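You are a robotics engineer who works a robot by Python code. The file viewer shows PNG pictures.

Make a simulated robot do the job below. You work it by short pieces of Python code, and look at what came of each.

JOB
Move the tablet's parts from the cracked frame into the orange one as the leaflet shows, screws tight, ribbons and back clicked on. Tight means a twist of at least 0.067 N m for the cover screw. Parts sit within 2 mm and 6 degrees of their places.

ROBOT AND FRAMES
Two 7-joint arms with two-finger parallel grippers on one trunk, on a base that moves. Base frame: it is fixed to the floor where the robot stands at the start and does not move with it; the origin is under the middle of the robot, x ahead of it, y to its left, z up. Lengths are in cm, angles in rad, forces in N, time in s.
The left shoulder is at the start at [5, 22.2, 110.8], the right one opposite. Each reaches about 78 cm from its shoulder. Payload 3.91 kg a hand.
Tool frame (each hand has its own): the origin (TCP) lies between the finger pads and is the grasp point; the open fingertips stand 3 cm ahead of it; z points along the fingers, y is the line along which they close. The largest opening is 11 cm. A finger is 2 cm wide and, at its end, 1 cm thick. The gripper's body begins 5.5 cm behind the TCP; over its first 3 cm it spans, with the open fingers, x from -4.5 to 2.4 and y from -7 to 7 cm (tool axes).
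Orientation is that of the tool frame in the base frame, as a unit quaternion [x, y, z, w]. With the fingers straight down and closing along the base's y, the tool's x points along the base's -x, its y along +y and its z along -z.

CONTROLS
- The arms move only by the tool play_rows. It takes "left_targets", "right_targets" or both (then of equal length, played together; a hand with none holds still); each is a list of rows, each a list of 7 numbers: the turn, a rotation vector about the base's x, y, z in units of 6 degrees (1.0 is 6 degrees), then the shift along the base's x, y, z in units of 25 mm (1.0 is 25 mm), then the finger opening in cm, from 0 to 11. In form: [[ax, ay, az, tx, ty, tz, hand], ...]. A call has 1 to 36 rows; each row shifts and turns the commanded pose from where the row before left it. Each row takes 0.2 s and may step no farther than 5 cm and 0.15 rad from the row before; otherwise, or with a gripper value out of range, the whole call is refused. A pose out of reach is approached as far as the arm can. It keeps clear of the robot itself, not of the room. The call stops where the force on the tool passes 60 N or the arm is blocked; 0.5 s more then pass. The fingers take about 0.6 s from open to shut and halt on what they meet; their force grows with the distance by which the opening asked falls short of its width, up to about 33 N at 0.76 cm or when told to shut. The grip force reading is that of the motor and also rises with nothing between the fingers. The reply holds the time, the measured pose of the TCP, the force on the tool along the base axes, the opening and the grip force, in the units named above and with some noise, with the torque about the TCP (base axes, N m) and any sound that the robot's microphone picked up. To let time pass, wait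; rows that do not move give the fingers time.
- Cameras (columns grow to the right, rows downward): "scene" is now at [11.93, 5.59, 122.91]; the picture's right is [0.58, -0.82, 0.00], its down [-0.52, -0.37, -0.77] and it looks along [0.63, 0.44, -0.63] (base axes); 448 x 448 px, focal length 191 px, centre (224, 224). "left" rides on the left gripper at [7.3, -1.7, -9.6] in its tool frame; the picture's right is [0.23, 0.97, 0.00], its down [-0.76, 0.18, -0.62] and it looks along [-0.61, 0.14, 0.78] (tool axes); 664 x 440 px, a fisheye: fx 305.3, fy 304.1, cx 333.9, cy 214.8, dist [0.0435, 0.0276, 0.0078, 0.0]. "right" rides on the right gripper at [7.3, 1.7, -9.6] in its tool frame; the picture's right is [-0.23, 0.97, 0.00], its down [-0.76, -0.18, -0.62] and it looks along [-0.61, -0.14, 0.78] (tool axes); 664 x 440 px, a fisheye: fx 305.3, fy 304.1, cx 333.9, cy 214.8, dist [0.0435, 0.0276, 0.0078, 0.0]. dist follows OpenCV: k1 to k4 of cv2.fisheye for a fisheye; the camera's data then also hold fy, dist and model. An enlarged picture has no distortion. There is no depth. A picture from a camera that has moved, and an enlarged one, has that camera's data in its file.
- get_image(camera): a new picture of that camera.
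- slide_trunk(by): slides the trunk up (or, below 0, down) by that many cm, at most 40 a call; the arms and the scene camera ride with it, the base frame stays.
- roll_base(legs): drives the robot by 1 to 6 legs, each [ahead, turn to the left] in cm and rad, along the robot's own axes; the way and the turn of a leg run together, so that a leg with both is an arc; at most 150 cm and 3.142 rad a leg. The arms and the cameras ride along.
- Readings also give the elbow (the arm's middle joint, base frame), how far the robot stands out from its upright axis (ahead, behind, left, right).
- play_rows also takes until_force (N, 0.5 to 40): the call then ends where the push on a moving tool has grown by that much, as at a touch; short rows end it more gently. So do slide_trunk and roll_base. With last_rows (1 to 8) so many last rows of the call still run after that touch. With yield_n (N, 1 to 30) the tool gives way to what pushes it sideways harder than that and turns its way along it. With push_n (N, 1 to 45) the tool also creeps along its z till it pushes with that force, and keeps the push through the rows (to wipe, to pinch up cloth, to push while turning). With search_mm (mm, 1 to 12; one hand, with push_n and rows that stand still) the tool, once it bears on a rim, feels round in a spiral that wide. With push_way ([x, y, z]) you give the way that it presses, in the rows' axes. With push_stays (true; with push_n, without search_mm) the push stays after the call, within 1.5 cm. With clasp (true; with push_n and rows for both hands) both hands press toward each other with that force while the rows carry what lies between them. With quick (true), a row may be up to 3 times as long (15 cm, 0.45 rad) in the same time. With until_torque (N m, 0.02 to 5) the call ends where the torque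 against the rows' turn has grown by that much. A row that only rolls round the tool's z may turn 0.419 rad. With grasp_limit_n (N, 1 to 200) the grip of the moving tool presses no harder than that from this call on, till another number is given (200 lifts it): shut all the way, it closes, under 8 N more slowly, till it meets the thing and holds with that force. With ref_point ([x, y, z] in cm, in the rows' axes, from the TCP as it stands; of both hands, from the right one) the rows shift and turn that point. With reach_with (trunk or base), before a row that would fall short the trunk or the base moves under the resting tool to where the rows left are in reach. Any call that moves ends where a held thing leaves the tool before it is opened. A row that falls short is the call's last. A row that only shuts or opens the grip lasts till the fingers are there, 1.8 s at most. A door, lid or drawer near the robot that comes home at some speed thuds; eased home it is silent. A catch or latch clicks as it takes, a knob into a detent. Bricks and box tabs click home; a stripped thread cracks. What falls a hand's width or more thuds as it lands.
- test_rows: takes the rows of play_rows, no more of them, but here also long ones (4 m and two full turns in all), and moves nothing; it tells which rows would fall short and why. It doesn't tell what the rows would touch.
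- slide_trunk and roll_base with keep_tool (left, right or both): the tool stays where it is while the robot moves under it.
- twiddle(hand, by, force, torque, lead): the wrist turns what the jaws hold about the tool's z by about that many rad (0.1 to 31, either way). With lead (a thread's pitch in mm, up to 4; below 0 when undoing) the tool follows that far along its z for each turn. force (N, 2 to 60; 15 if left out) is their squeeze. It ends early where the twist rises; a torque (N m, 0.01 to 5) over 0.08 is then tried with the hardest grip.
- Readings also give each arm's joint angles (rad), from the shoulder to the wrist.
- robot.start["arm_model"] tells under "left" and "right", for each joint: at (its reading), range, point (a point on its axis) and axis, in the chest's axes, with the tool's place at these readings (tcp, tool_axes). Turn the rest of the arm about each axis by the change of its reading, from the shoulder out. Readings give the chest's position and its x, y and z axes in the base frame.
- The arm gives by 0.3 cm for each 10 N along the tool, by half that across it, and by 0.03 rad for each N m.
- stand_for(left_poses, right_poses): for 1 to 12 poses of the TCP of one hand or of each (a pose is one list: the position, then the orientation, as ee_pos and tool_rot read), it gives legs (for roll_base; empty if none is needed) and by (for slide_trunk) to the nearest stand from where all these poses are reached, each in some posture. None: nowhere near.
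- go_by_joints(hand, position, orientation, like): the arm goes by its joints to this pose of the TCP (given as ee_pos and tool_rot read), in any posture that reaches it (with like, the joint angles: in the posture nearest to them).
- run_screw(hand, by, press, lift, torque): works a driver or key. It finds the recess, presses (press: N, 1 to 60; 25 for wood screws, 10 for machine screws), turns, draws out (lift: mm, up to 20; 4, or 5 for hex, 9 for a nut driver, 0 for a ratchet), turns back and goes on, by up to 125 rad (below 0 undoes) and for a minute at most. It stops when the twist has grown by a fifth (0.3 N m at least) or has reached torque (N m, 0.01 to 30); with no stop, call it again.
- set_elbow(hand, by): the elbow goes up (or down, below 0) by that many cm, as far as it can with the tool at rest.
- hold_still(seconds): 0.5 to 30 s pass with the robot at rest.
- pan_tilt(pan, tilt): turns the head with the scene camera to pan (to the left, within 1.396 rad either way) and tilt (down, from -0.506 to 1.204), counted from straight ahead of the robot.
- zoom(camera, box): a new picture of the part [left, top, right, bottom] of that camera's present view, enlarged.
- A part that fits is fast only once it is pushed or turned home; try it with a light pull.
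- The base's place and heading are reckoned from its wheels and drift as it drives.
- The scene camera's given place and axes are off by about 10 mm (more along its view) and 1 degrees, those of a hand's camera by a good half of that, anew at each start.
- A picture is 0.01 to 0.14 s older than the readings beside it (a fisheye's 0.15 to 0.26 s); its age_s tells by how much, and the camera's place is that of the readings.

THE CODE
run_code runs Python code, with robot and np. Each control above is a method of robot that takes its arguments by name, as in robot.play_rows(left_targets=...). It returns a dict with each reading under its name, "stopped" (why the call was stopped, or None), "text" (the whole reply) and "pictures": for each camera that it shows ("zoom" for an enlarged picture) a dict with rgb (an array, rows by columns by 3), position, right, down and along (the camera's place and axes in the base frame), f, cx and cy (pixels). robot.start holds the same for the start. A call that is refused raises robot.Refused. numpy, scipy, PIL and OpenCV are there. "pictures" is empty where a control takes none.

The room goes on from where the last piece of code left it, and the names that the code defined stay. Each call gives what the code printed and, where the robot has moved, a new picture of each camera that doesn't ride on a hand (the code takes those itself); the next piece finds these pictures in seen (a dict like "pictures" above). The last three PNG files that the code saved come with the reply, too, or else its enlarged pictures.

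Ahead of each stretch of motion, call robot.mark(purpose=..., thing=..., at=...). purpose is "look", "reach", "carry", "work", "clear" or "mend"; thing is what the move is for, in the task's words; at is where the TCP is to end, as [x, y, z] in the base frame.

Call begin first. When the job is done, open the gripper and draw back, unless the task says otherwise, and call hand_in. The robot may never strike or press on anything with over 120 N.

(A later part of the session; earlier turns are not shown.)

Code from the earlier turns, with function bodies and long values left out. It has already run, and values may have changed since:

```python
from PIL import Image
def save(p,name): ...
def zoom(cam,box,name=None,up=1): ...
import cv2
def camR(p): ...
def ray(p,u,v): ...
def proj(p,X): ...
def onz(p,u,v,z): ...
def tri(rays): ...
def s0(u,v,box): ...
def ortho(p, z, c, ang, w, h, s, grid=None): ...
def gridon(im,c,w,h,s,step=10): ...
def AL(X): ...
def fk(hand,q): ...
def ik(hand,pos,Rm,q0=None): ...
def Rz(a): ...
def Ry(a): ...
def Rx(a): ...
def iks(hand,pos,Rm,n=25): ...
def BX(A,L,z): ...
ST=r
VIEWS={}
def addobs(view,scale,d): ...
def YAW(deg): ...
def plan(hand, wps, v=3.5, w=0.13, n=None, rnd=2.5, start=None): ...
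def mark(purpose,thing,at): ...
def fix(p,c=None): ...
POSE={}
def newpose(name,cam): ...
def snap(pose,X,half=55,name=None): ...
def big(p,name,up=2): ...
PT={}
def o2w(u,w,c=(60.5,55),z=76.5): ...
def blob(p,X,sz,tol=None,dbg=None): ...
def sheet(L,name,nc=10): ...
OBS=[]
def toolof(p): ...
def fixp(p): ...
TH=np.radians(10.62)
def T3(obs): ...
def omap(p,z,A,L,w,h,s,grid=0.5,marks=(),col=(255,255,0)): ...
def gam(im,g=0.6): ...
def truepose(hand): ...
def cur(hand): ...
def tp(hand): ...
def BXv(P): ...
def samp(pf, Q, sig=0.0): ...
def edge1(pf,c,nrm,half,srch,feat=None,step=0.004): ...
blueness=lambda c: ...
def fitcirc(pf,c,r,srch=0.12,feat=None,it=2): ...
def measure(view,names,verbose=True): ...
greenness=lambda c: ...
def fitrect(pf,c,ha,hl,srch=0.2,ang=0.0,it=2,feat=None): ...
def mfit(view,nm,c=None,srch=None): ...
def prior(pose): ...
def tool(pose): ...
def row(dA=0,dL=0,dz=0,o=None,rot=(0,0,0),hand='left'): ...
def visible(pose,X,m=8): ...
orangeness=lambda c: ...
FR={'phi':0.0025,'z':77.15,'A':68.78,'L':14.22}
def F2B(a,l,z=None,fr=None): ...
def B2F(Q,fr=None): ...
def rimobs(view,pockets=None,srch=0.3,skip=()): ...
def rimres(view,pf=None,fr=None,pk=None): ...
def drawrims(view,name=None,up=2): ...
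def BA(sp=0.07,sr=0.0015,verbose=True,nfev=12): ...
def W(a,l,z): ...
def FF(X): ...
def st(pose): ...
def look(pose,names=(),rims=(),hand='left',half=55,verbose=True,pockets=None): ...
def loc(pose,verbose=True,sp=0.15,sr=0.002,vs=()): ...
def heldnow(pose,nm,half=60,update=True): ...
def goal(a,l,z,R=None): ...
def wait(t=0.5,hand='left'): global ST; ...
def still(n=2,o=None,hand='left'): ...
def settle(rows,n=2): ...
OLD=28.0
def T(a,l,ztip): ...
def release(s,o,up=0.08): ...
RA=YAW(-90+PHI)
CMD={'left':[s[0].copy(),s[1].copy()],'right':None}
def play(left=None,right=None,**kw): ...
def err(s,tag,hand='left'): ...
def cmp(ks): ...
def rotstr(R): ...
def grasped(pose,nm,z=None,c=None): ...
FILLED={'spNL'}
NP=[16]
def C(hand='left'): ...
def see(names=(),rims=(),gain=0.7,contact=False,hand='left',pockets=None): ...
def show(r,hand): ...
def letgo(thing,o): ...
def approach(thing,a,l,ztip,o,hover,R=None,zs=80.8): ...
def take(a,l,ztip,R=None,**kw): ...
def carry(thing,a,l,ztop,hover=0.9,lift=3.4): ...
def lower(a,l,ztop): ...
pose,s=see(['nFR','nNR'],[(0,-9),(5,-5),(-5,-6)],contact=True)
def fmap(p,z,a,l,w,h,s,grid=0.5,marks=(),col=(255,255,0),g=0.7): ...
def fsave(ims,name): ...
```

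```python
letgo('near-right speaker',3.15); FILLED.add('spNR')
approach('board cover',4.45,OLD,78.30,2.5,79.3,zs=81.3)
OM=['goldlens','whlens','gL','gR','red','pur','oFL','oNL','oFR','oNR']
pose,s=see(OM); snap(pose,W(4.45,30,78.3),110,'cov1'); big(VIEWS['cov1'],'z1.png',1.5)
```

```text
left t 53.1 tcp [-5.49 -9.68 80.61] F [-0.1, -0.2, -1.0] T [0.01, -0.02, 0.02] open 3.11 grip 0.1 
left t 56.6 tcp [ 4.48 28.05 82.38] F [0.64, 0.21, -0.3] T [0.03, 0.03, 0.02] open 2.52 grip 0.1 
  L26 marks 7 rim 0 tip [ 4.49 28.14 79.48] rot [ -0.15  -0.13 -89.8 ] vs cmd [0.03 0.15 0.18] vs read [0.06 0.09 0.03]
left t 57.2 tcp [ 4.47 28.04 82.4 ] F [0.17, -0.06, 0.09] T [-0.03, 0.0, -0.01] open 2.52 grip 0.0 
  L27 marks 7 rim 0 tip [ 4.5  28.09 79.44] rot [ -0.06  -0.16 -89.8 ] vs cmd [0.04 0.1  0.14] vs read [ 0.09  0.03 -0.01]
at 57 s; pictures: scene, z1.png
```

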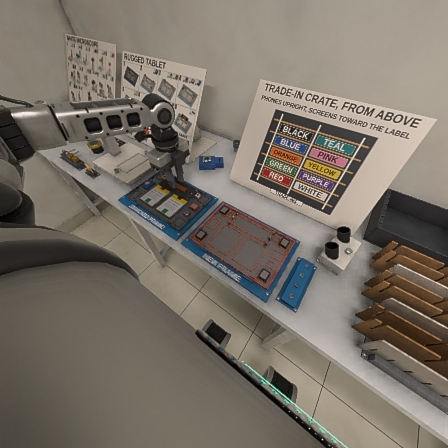

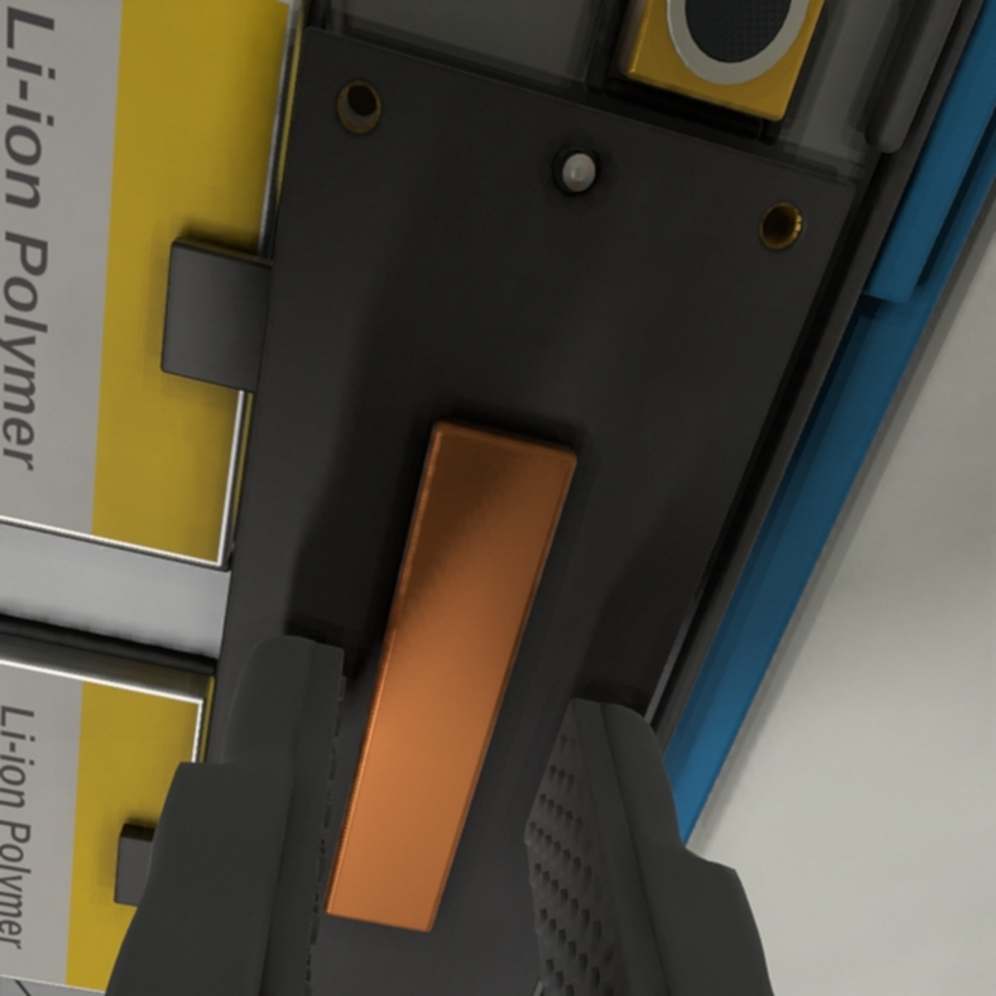

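```python
take(4.45,OLD,78.30)
pose,s=see(OM,contact=True); snap(pose,W(4.45,30,78.3),110,'cov2'); COVGRIP=s
mark('carry','board cover',T(13.2,26,76.3))
play(settle(plan('left',[(C()[0]+[0,0,1.6],None,None)],v=0.6,start=C())))
pose,s=see(OM); snap(pose,W(4.45,30,79),110,'cov3')
big(VIEWS['cov2'],'z1.png',1); big(VIEWS['cov3'],'z2.png',1.5)
```

```text
left t 58.3 tcp [ 4.45 28.07 81.48] F [-0.5, 0.5, 2.0] T [0.05, 0.05, -0.05] open 2.52 grip 0.1 
left t 59.8 tcp [ 4.5  28.06 81.49] F [0.09, 0.24, 2.61] T [0.02, 0.03, -0.02] open 1.53 grip 9.7 
  L28 marks 7 rim 0 tip [ 4.47 28.07 78.34] rot [  0.07   0.03 -89.71] vs cmd [0.02 0.06 0.04] vs read [-0.03 -0.01 -0.05]
left t 61.3 tcp [ 4.5  28.13 82.87] F [0.01, 0.06, -0.19] T [0.03, 0.04, 0.01] open 1.53 grip 9.8 
  L29 marks 7 rim 0 tip [ 4.44 28.02 79.77] rot [  0.17   0.41 -89.75] vs cmd [ 0.01  0.01 -0.13] vs read [ 0.02 -0.09 -0.12]
at 61 s; pictures: scene, z1.png, z2.png
```

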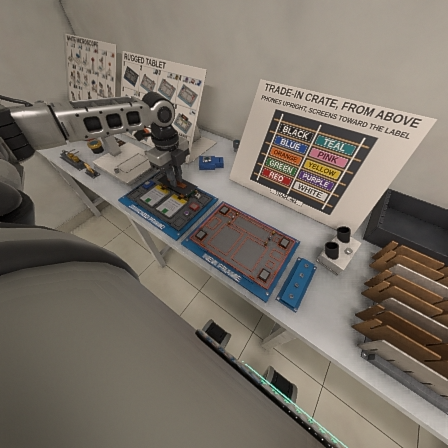

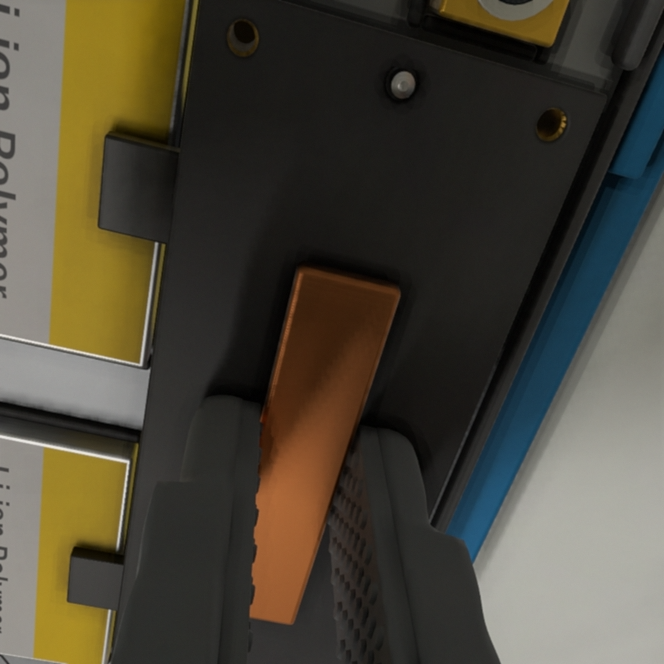

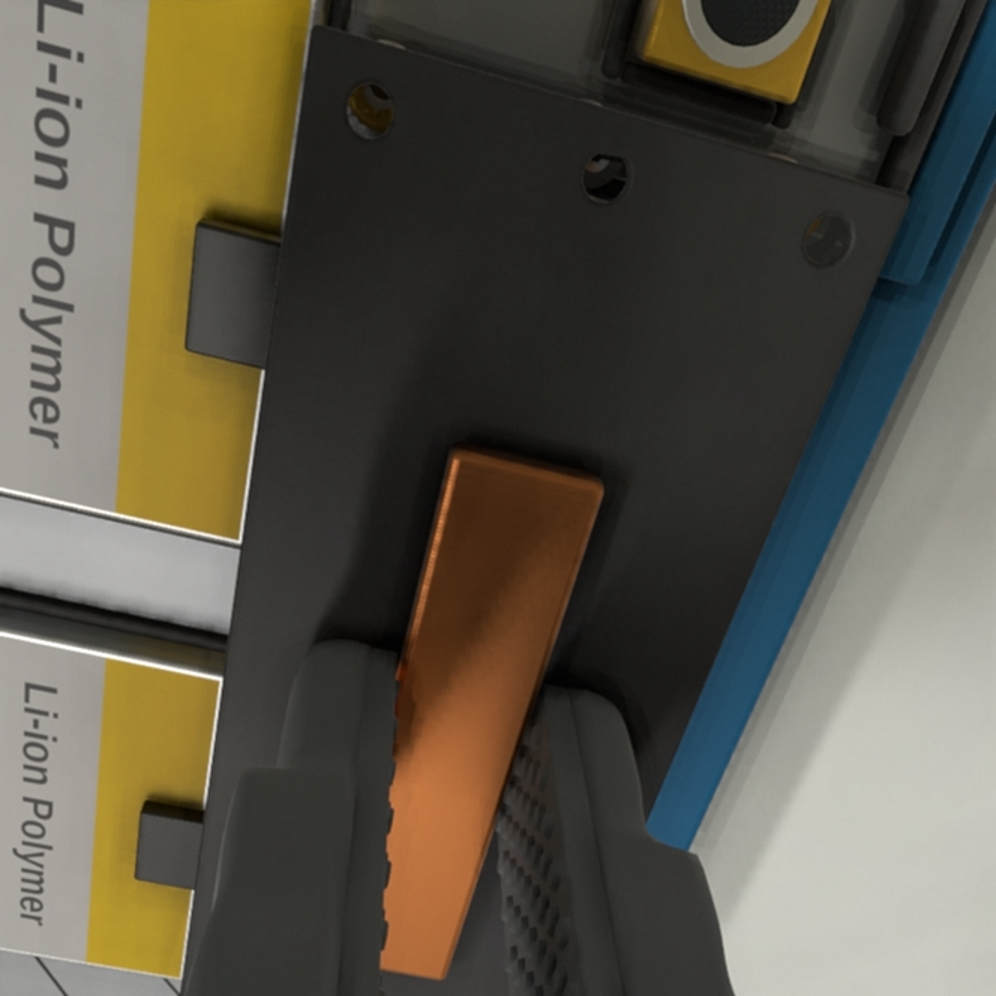

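```python
c=C()
play(plan('left',[(T(4.45,28,80.3),None,None),(T(13.2,26,79.6),RA,None),(T(13.2,26,76.9),None,None)],v=2.5,rnd=1.2,start=c))
play(settle([row(dz=-0.22) for _ in range(3)]))
NP[0]+=1; pose='L%d'%NP[0]; s=look(pose,['goldlens','oFL','gL','gR','whlens','oFR']); print(AL(s[0]-CMD['left'][0]))
snap(pose,W(11,28,76.5),130,'park1'); big(VIEWS['park1'],'z1.png',1.5); newpose('S4','scene'); big(snap('S4',W(6,27,77.5),45),'z2.png',2)
```

```text
left t 63.1 tcp [13.2  25.95 79.98] F [-0.3, -0.7, 0.2] T [0.01, -0.01, -0.03] open 1.53 grip 10.0 
left t 64.2 tcp [13.15 25.9  79.39] F [0.32, 0.41, -0.04] T [-0.02, 0.01, -0.02] open 1.53 grip 10.4 
loc L30 ['whlens'] rim pts 0 shift [ 0.03  0.05 -0.08] res med/max (np.float64(0.0), np.float64(0.0))
L30 tip(frame) [13.191 25.952 76.317] rot [  0.12   0.15 -89.65]
[-0.    -0.054  0.077]
at 64 s; pictures: scene, z1.png, z2.png
```

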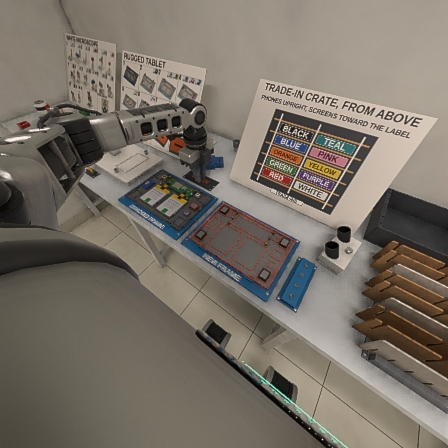

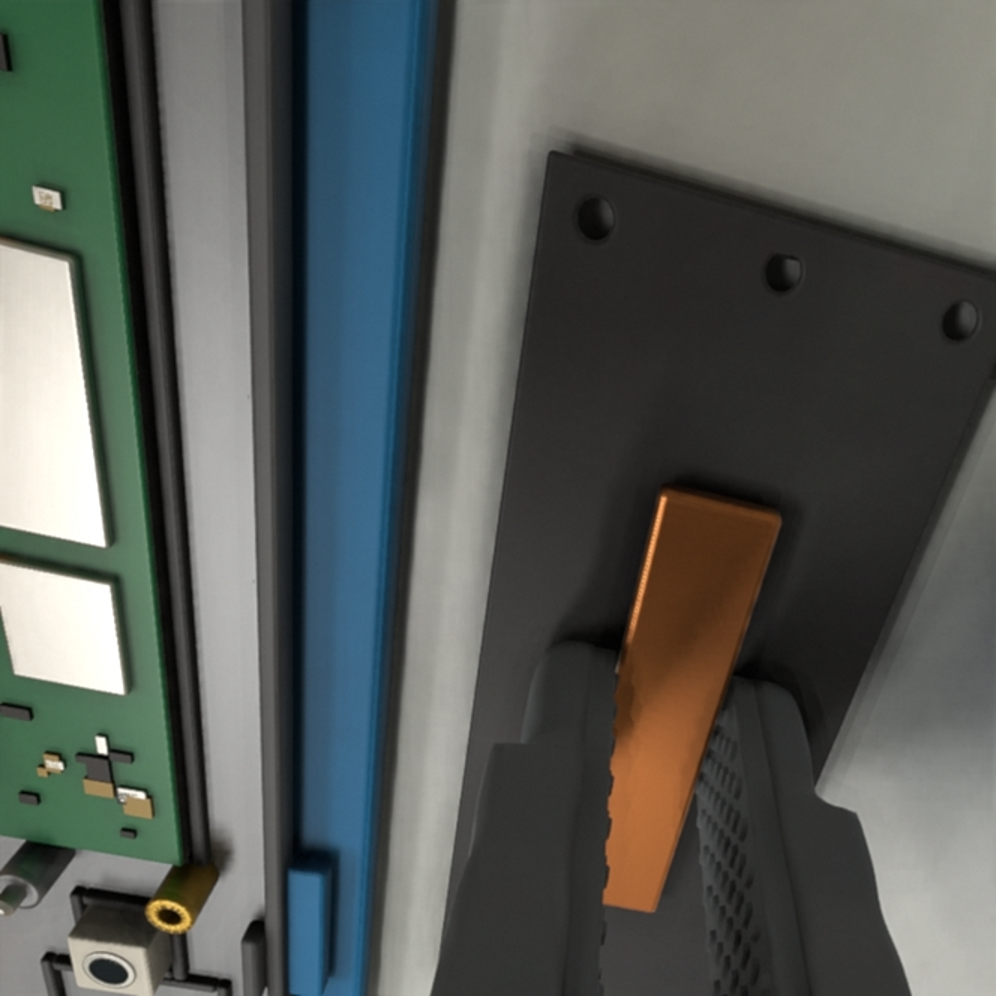

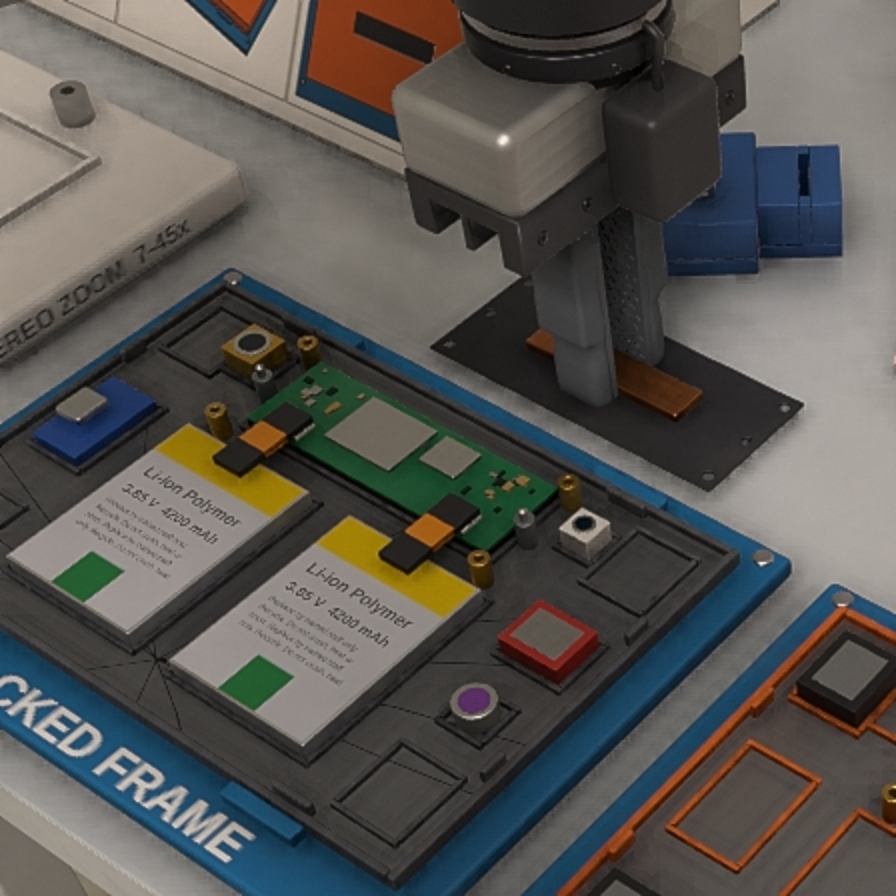

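```python
snap(pose,W(3,28,77.8),130,'board0')
play(settle([row(dz=-0.16)]))
big(VIEWS['board0'],'z1.png',1.5)
```

```text
left t 64.9 tcp [13.2  25.83 79.15] F [0.27, -0.08, -0.42] T [0.01, 0.01, -0.01] open 1.53 grip 10.2
at 65 s; pictures: scene, z1.png
```

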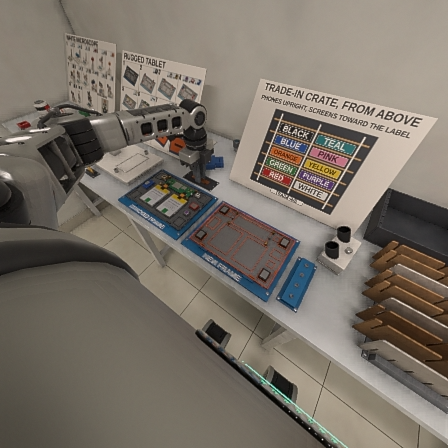

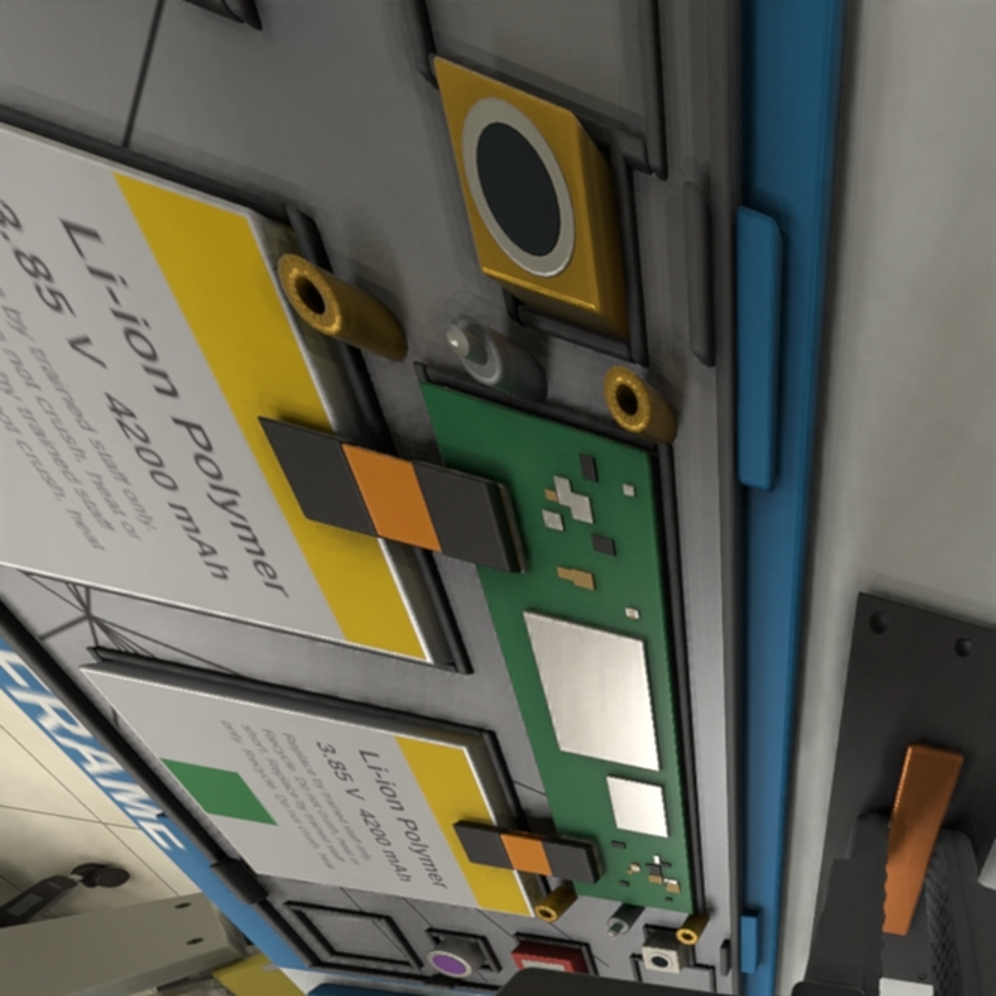

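```python
c0=C()
r=play([row(dz=-0.12) for _ in range(5)],until_force=2.5)
wait(0.5)
NP[0]+=1; pose='L%d'%NP[0]; s=look(pose,['goldlens','oFL','gL','gR','whlens','oFR','red','pur']); print(AL(s[0]-c0[0]))
```

```text
left t 66.1 tcp [13.21 25.81 79.12] F [0.3, -1.0, 0.7] T [0.01, 0.01, 0.01] open 1.53 grip 9.9 stopped in row 3 (left hand): the force on the tool changed by as much as was asked; the commanded pose now lies on the row's line, as far along as the tool got
left t 66.6 tcp [13.21 25.82 79.12] F [-0.21, 0.05, -0.19] T [0.02, -0.01, -0.01] open 1.53 grip 10.1 
loc L31 ['whlens', 'red', 'pur'] rim pts 0 shift [ 0.02 -0.04 -0.02] res med/max (np.float64(1.4), np.float64(15.3))
L31 tip(frame) [13.194 25.876 76.096] rot [  0.11  -0.02 -89.81]
[-0.006 -0.13   0.016]
at 67 s; pictures: scene, 323_zoom.png, 324_zoom.png, 325_zoom.png
```

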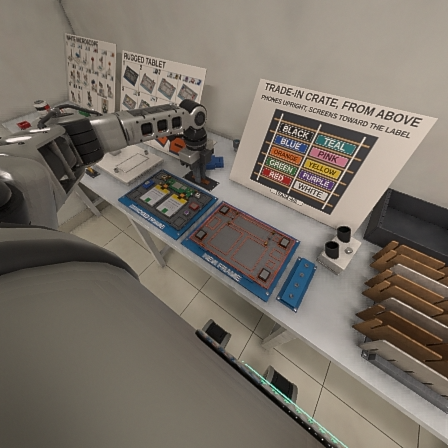

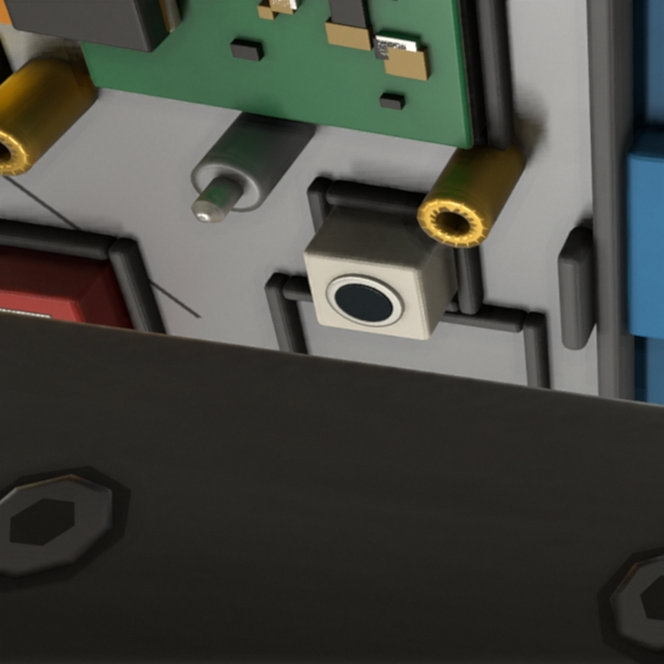

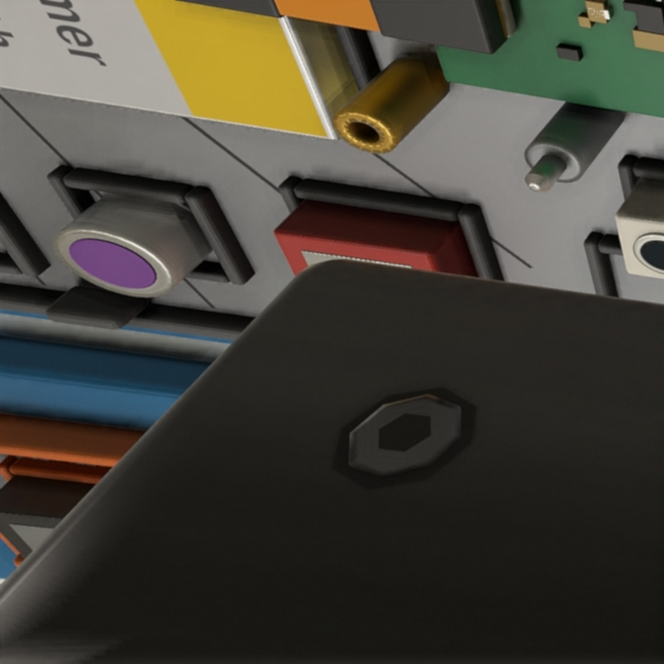

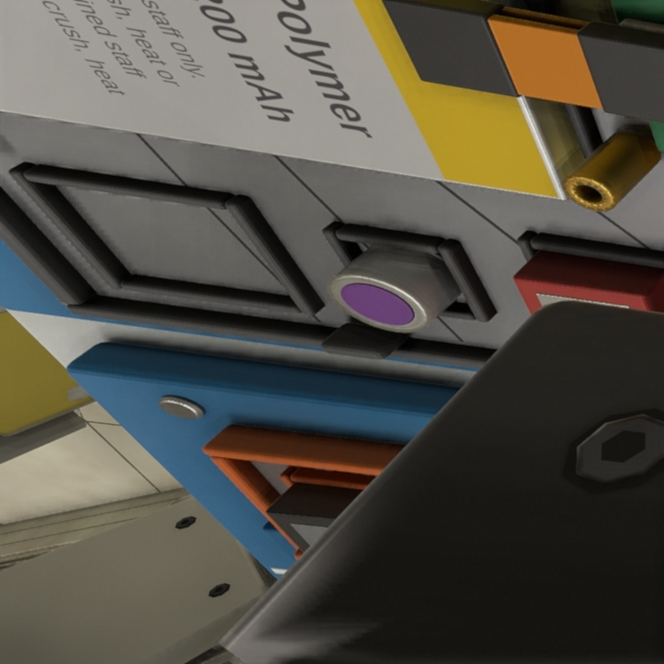

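```python
OBS[:]=[o for o in OBS if not o[0].startswith('L31')]
CMD['left']=[s[0].copy(),s[1].copy()]; COVPARK=s
letgo('board cover',2.3)
approach('white camera',5.45,OLD-7.51,77.58,1.75,78.9,zs=80.0)
OM=['goldlens','whlens','gL','gR','red','pur','oFL','oNL','oFR','oNR']
def visible(pose,X,m=12):
    full=POSE[pose]['full']; u,v=proj(fixp(full),X)
    if not(m<u<664-m and m<v<245+(u-100)*0.12): return False
    p,R=tool(pose); o=R.T@(fixp(full)['position']-p); d=R.T@(X-fixp(full)['position']); op=POSE[pose]['open']/2
    for t in np.linspace(0.3,0.97,40):
        q=o+t*d
        if -1.3<q[0]<1.3 and q[2]<3.0 and op-0.25<abs(q[1])<op+(1.4 if q[2]>0 else 2.0): return False
    return True
pose,s=see(OM); big(snap(pose,PT['whlens'],70),'z1.png',1.3); snap(pose,W(3,24,77.8),80,'rib1'); big(VIEWS['rib1'],'z2.png',1.5)
newpose('S5','scene'); big(snap('S5',W(10,26,77),45),'z3.png',2)
```

```text
left t 67.3 tcp [13.23 26.01 79.27] F [-0.6, -0.7, 0.5] T [0.01, -0.03, 0.02] open 2.34 grip 0.1 
left t 69.0 tcp [ 5.5  20.38 81.86] F [-0.09, 0.02, -0.93] T [0.02, 0.0, 0.01] open 1.72 grip 0.0 
  L32 marks 5 rim 0 tip [ 5.59 20.51 78.86] rot [ -0.21  -0.06 -89.68] vs cmd [ 0.14  0.03 -0.04] vs read [0.03 0.08 0.03]
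at 69 s; pictures: scene, z1.png, z2.png, z3.png
```

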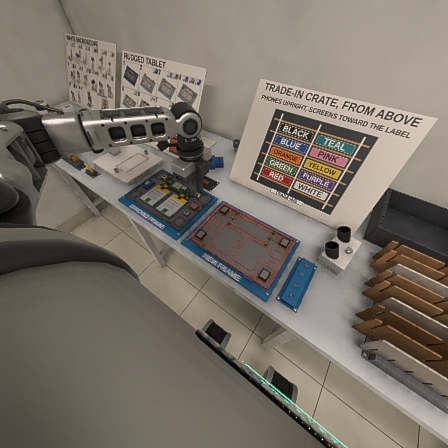

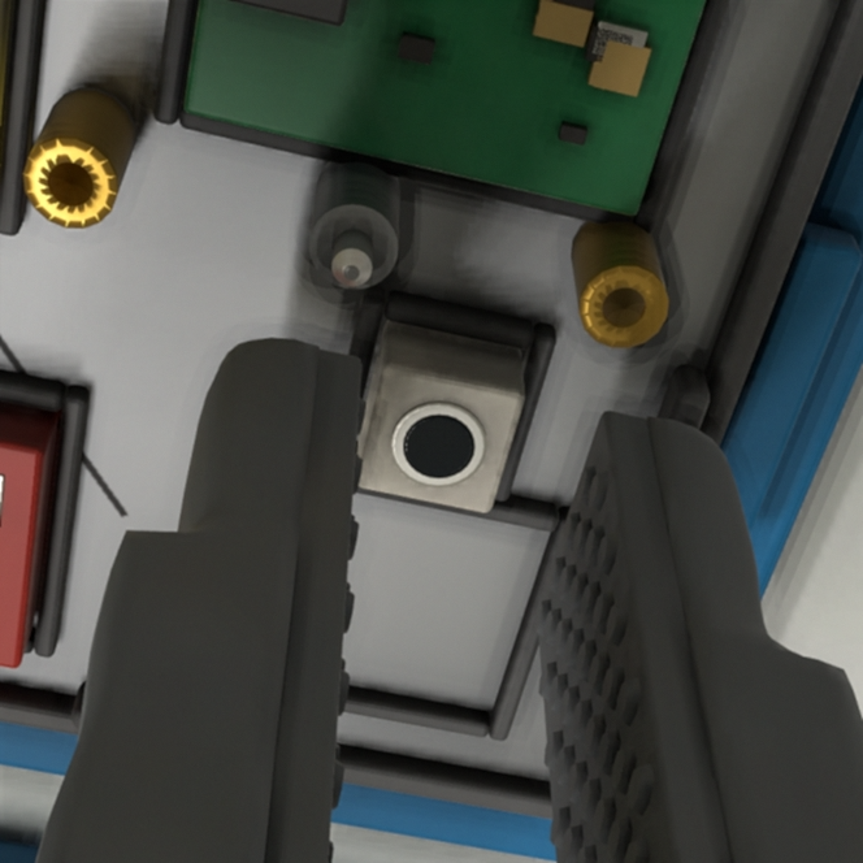

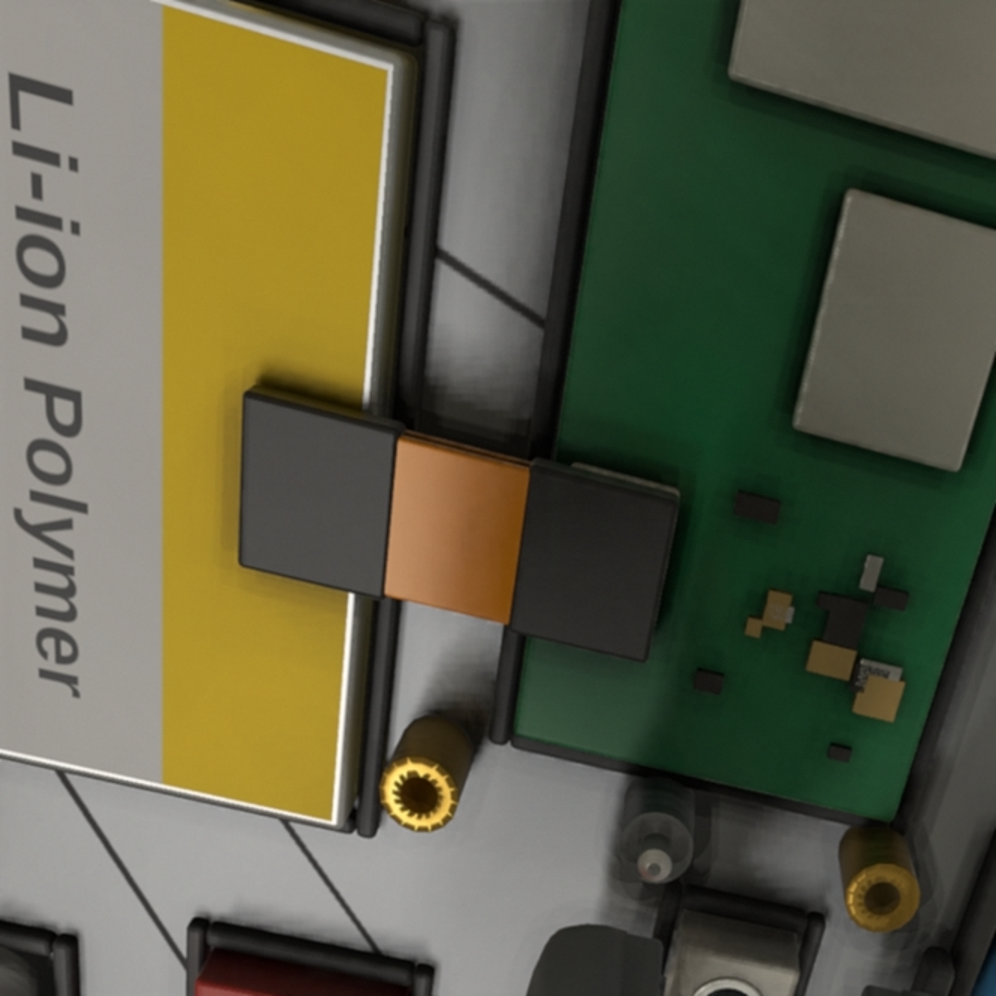

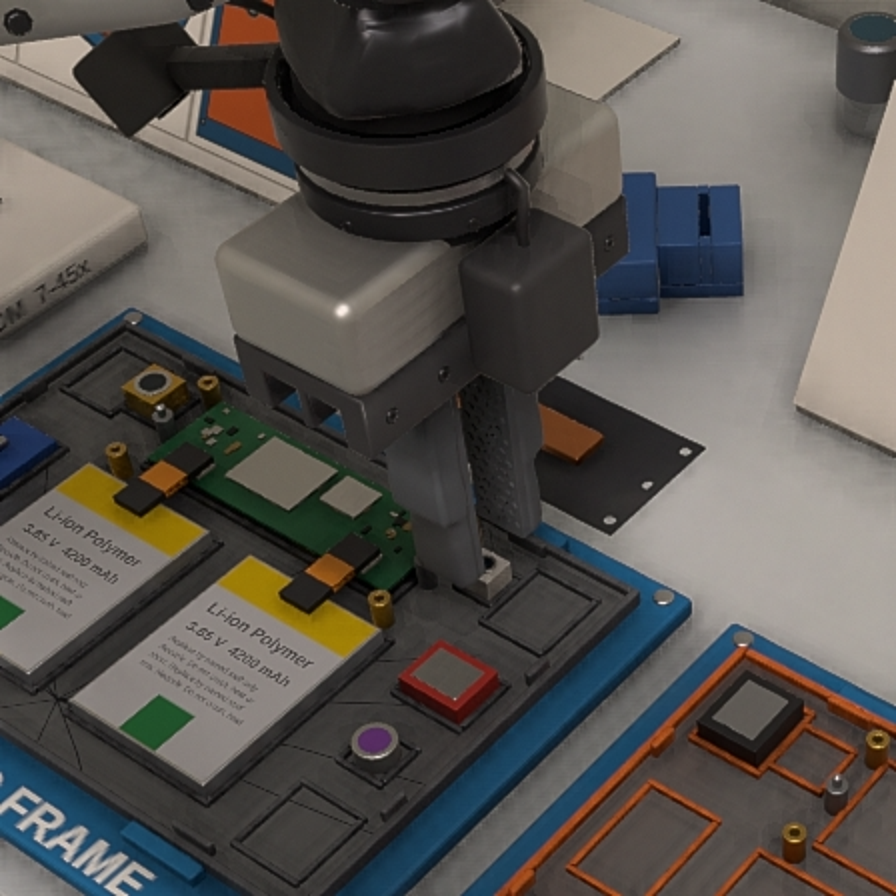

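```python
take(5.47,OLD-7.51,77.6)
OM.remove('whlens')
pose,s=see(OM,contact=True); grasped(pose,'whlens'); big(VIEWS[pose+'h'],'z1.png',1); snap(pose,W(3,24,77.8),80,'rib2')
carry('white camera',5.5,-7.6,77.99,hover=1.15,lift=3.0)
pose,s=see(['nFR','nNR'],[(0,-8),(4,-3),(-4,-6)]); heldnow(pose,'whlens'); big(VIEWS[pose+'h'],'z2.png',1.5)
```

```text
left t 70.1 tcp [ 5.37 20.58 80.53] F [-0.3, -0.2, 0.9] T [-0.02, 0.01, -0.04] open 1.72 grip 0.2 
left t 71.1 tcp [ 5.47 20.59 80.71] F [1.72, 0.19, 0.65] T [0.0, -0.08, 0.0] open 1.11 grip 11.5 
  L33 marks 4 rim 0 tip [ 5.41 20.56 77.65] rot [  0.12  -0.21 -90.09] vs cmd [-0.07  0.06  0.05] vs read [-0.08 -0.03 -0.09]
held at [-0.163 -0.014  2.653] yaw 90.23 part [ 5.395 20.395 77.992] size [0.3]
left t 73.9 tcp [ 5.4  -7.31 81.62] F [-0.02, -0.31, -0.26] T [0.0, -0.01, 0.0] open 1.11 grip 11.6 
  L34 marks 1 rim 69 tip [ 5.37 -7.33 78.64] rot [ -0.09  -0.13 -90.12] vs cmd [-0.16  0.11 -0.15] vs read [-0.04 -0.08  0.02]
left t 74.5 tcp [ 5.39 -7.29 81.62] F [-0.01, 0.27, -0.12] T [0.02, -0.01, -0.01] open 1.11 grip 11.5 
  L35 marks 1 rim 68 tip [ 5.32 -7.31 78.63] rot [ -0.15  -0.15 -90.18] vs cmd [-0.21  0.13 -0.16] vs read [-0.09 -0.05  0.  ]
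held: pred [ 5.299 -7.474 78.979] seen [ 5.297 -7.474 78.979] size [0.301] ang None
at 75 s; pictures: scene, z1.png, z2.png
```

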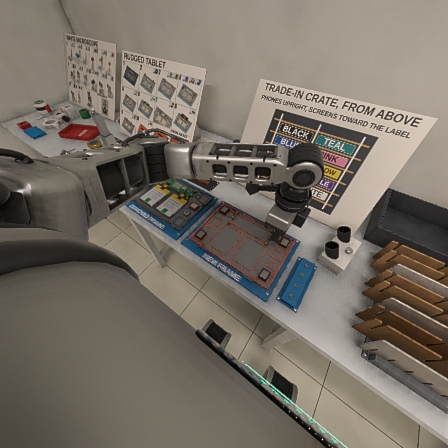

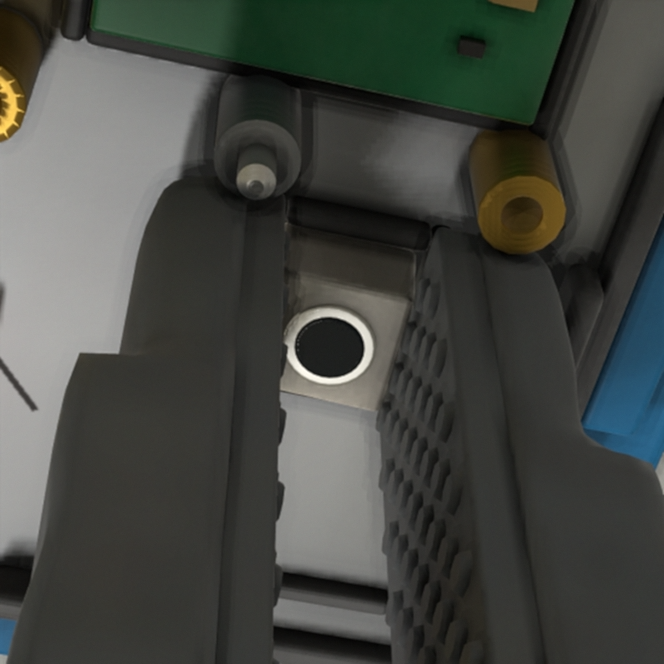

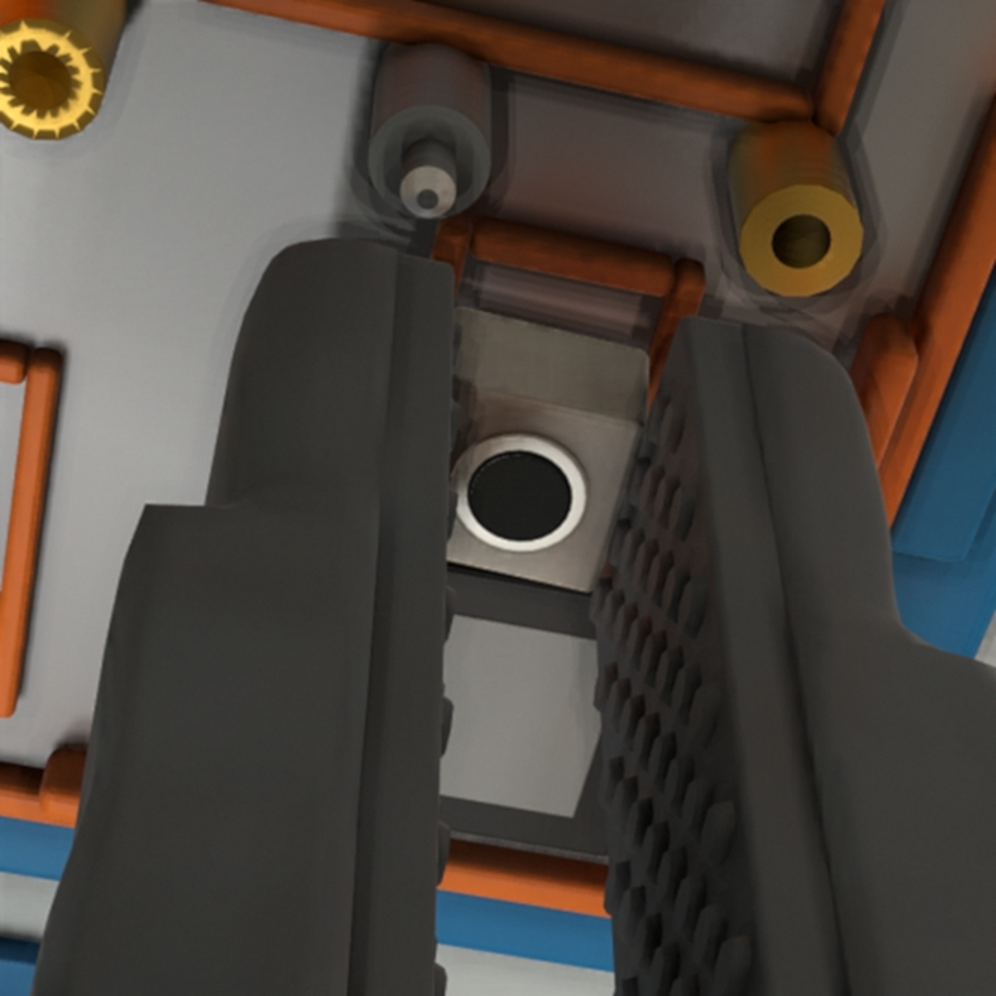

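```python
def place(nm,a,l,z,marks,rims,pre=0.45,tol=0.05,final=0.02):
    lower(a,l,z+pre)
    pose,s=see(marks,rims,gain=0.9); q=heldnow(pose,nm)
    if max(abs(q[0]-a),abs(q[1]-l))>0.14:
        c=C(); g,R=goal(a,l,z+pre-0.05); play(settle(plan('left',[(g,R,None)],v=0.6,start=c)))
        pose,s=see(marks,rims,gain=0.9); q=heldnow(pose,nm)
    lower(a,l,z+final)
    pose,s=see(marks,rims,contact=True); q=heldnow(pose,nm); big(VIEWS[pose+'h'],'z1.png',1.3)
    print('OFFSET',(q-[a,l,z]).round(3)); return pose,s
pose,s=place('whlens',5.5,-7.6,77.99,['nFR','nNR'],[(0,-8),(4,-3),(-4,-6)])
```

```text
left t 75.6 tcp [ 5.66 -7.53 81.12] F [0.13, 0.34, 0.3] T [0.03, -0.02, -0.01] open 1.11 grip 11.3 
  L36 marks 1 rim 65 tip [ 5.49 -7.51 78.14] rot [ -0.14  -0.15 -90.19] vs cmd [-0.03 -0.06  0.05] vs read [-0.11  0.   -0.03]
held: pred [ 5.473 -7.669 78.486] seen [ 5.47  -7.668 78.486] size [0.3] ang None
left t 76.5 tcp [ 5.67 -7.38 80.74] F [-0.47, -0.21, 0.57] T [0.01, -0.02, 0.0] open 1.11 grip 11.1 
  L37 marks 1 rim 64 tip [ 5.55 -7.45 77.72] rot [  0.2    0.17 -90.2 ] vs cmd [ 0.04 -0.03  0.05] vs read [-0.07 -0.08 -0.08]
held: pred [ 5.532 -7.616 78.064] seen [ 5.536 -7.618 78.064] size [0.3] ang None
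OFFSET [ 0.036 -0.018  0.074]
at 77 s; pictures: scene, z1.png
```

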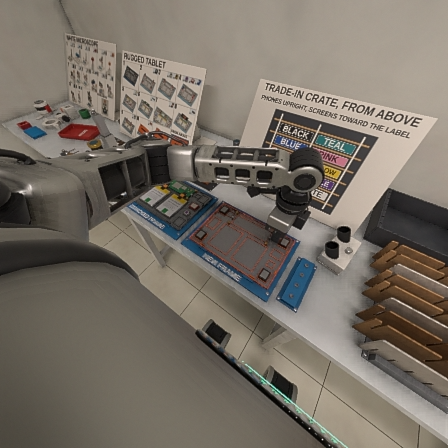

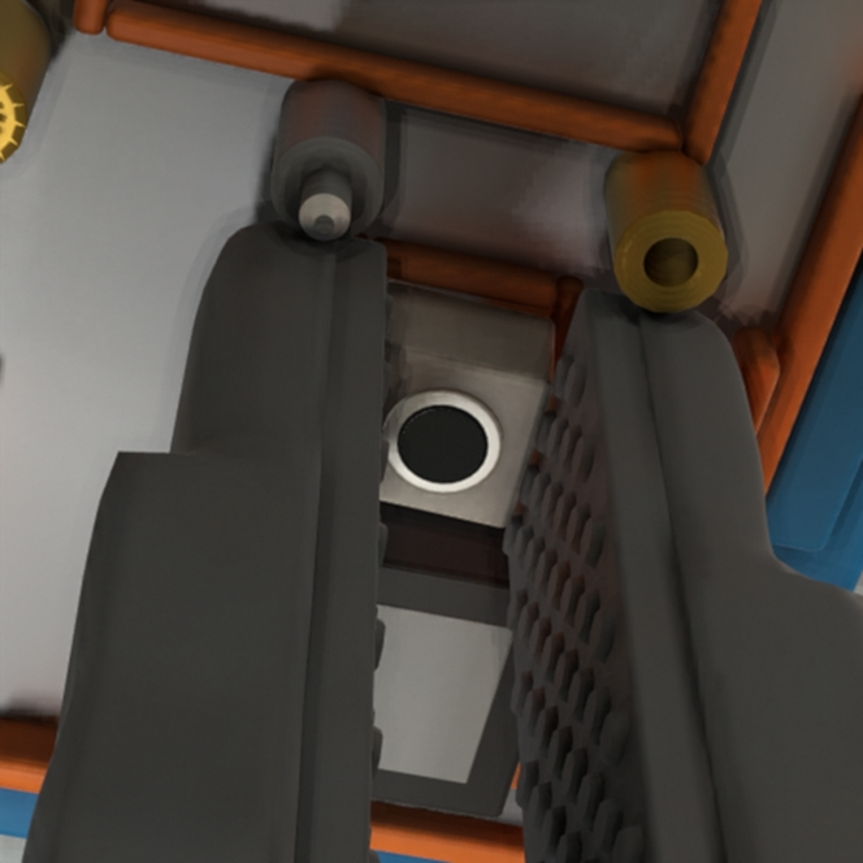

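```python
def letgo(thing,o,dz=0.03):
    mark('clear',thing,C()[0]+[0,0,3]); play([row(dz=dz,o=o),row(o=o)])
letgo('white camera',1.6,dz=-0.03); FILLED.add('white')
approach('gold camera',5.46,OLD+7.51,77.76,2.15,78.95,zs=81.0)
pose,s=see(OM); snap(pose,W(3,32,77.8),80,'rib3'); snap(pose,W(0,37.7,77.6),70,'blue1')
take(5.48,OLD+7.51,77.76)
OM.remove('goldlens')
pose,s=see(OM,contact=True); grasped(pose,'goldlens'); big(VIEWS[pose+'h'],'z2.png',1); snap(pose,W(3,32,77.8),80,'rib4')
carry('gold camera',5.5,7.6,78.09,hover=1.15,lift=3.0)
pose,s=see(['nFL','nNL'],[(0,9),(3,3),(-4,4)]); heldnow(pose,'goldlens'); big(VIEWS[pose+'h'],'z1.png',1.3); snap(pose,W(4.5,6,78),70,'postL1')
big(VIEWS['blue1'],'z3.png',1.3)
```

```text
left t 77.3 tcp [ 5.67 -7.37 80.74] F [0.1, -1.1, 0.1] T [0.01, 0.04, 0.0] open 1.63 grip 0.0 
left t 81.4 tcp [ 5.5  35.61 82.13] F [-0.13, -0.05, -0.02] T [-0.03, 0.02, 0.0] open 2.08 grip 0.0 
  L38 marks 4 rim 0 tip [ 5.43 35.5  79.1 ] rot [  0.11   0.14 -89.83] vs cmd [-0.02 -0.01  0.15] vs read [-0.08 -0.03 -0.02]
left t 82.6 tcp [ 5.39 35.41 80.83] F [0.4, 0.0, 0.4] T [-0.04, -0.01, 0.01] open 2.08 grip 0.0 
left t 83.8 tcp [ 5.39 35.42 80.83] F [-0.06, 0.22, 0.16] T [0.01, 0.0, -0.01] open 1.53 grip 9.8 
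  L39 marks 3 rim 0 tip [ 5.45 35.51 77.77] rot [  0.13   0.19 -89.79] vs cmd [-0.02 -0.01  0.01] vs read [ 0.05  0.03 -0.1 ]
held at [ 0.089 -0.007  2.681] yaw 89.93 part [ 5.44  35.598 78.092] size [0.486]
left t 86.5 tcp [ 5.42  7.55 81.89] F [0.15, -0.11, -0.82] T [0.03, 0.03, -0.01] open 1.53 grip 10.2 
  L40 marks 2 rim 84 tip [ 5.31  7.5  78.94] rot [  0.16   0.19 -89.77] vs cmd [-0.19 -0.02  0.02] vs read [-0.13  0.01  0.  ]
held: pred [ 5.301  7.584 79.259] seen [ 5.301  7.594 79.259] size [0.485] ang None
at 87 s; pictures: scene, z2.png, z1.png, z3.png
```

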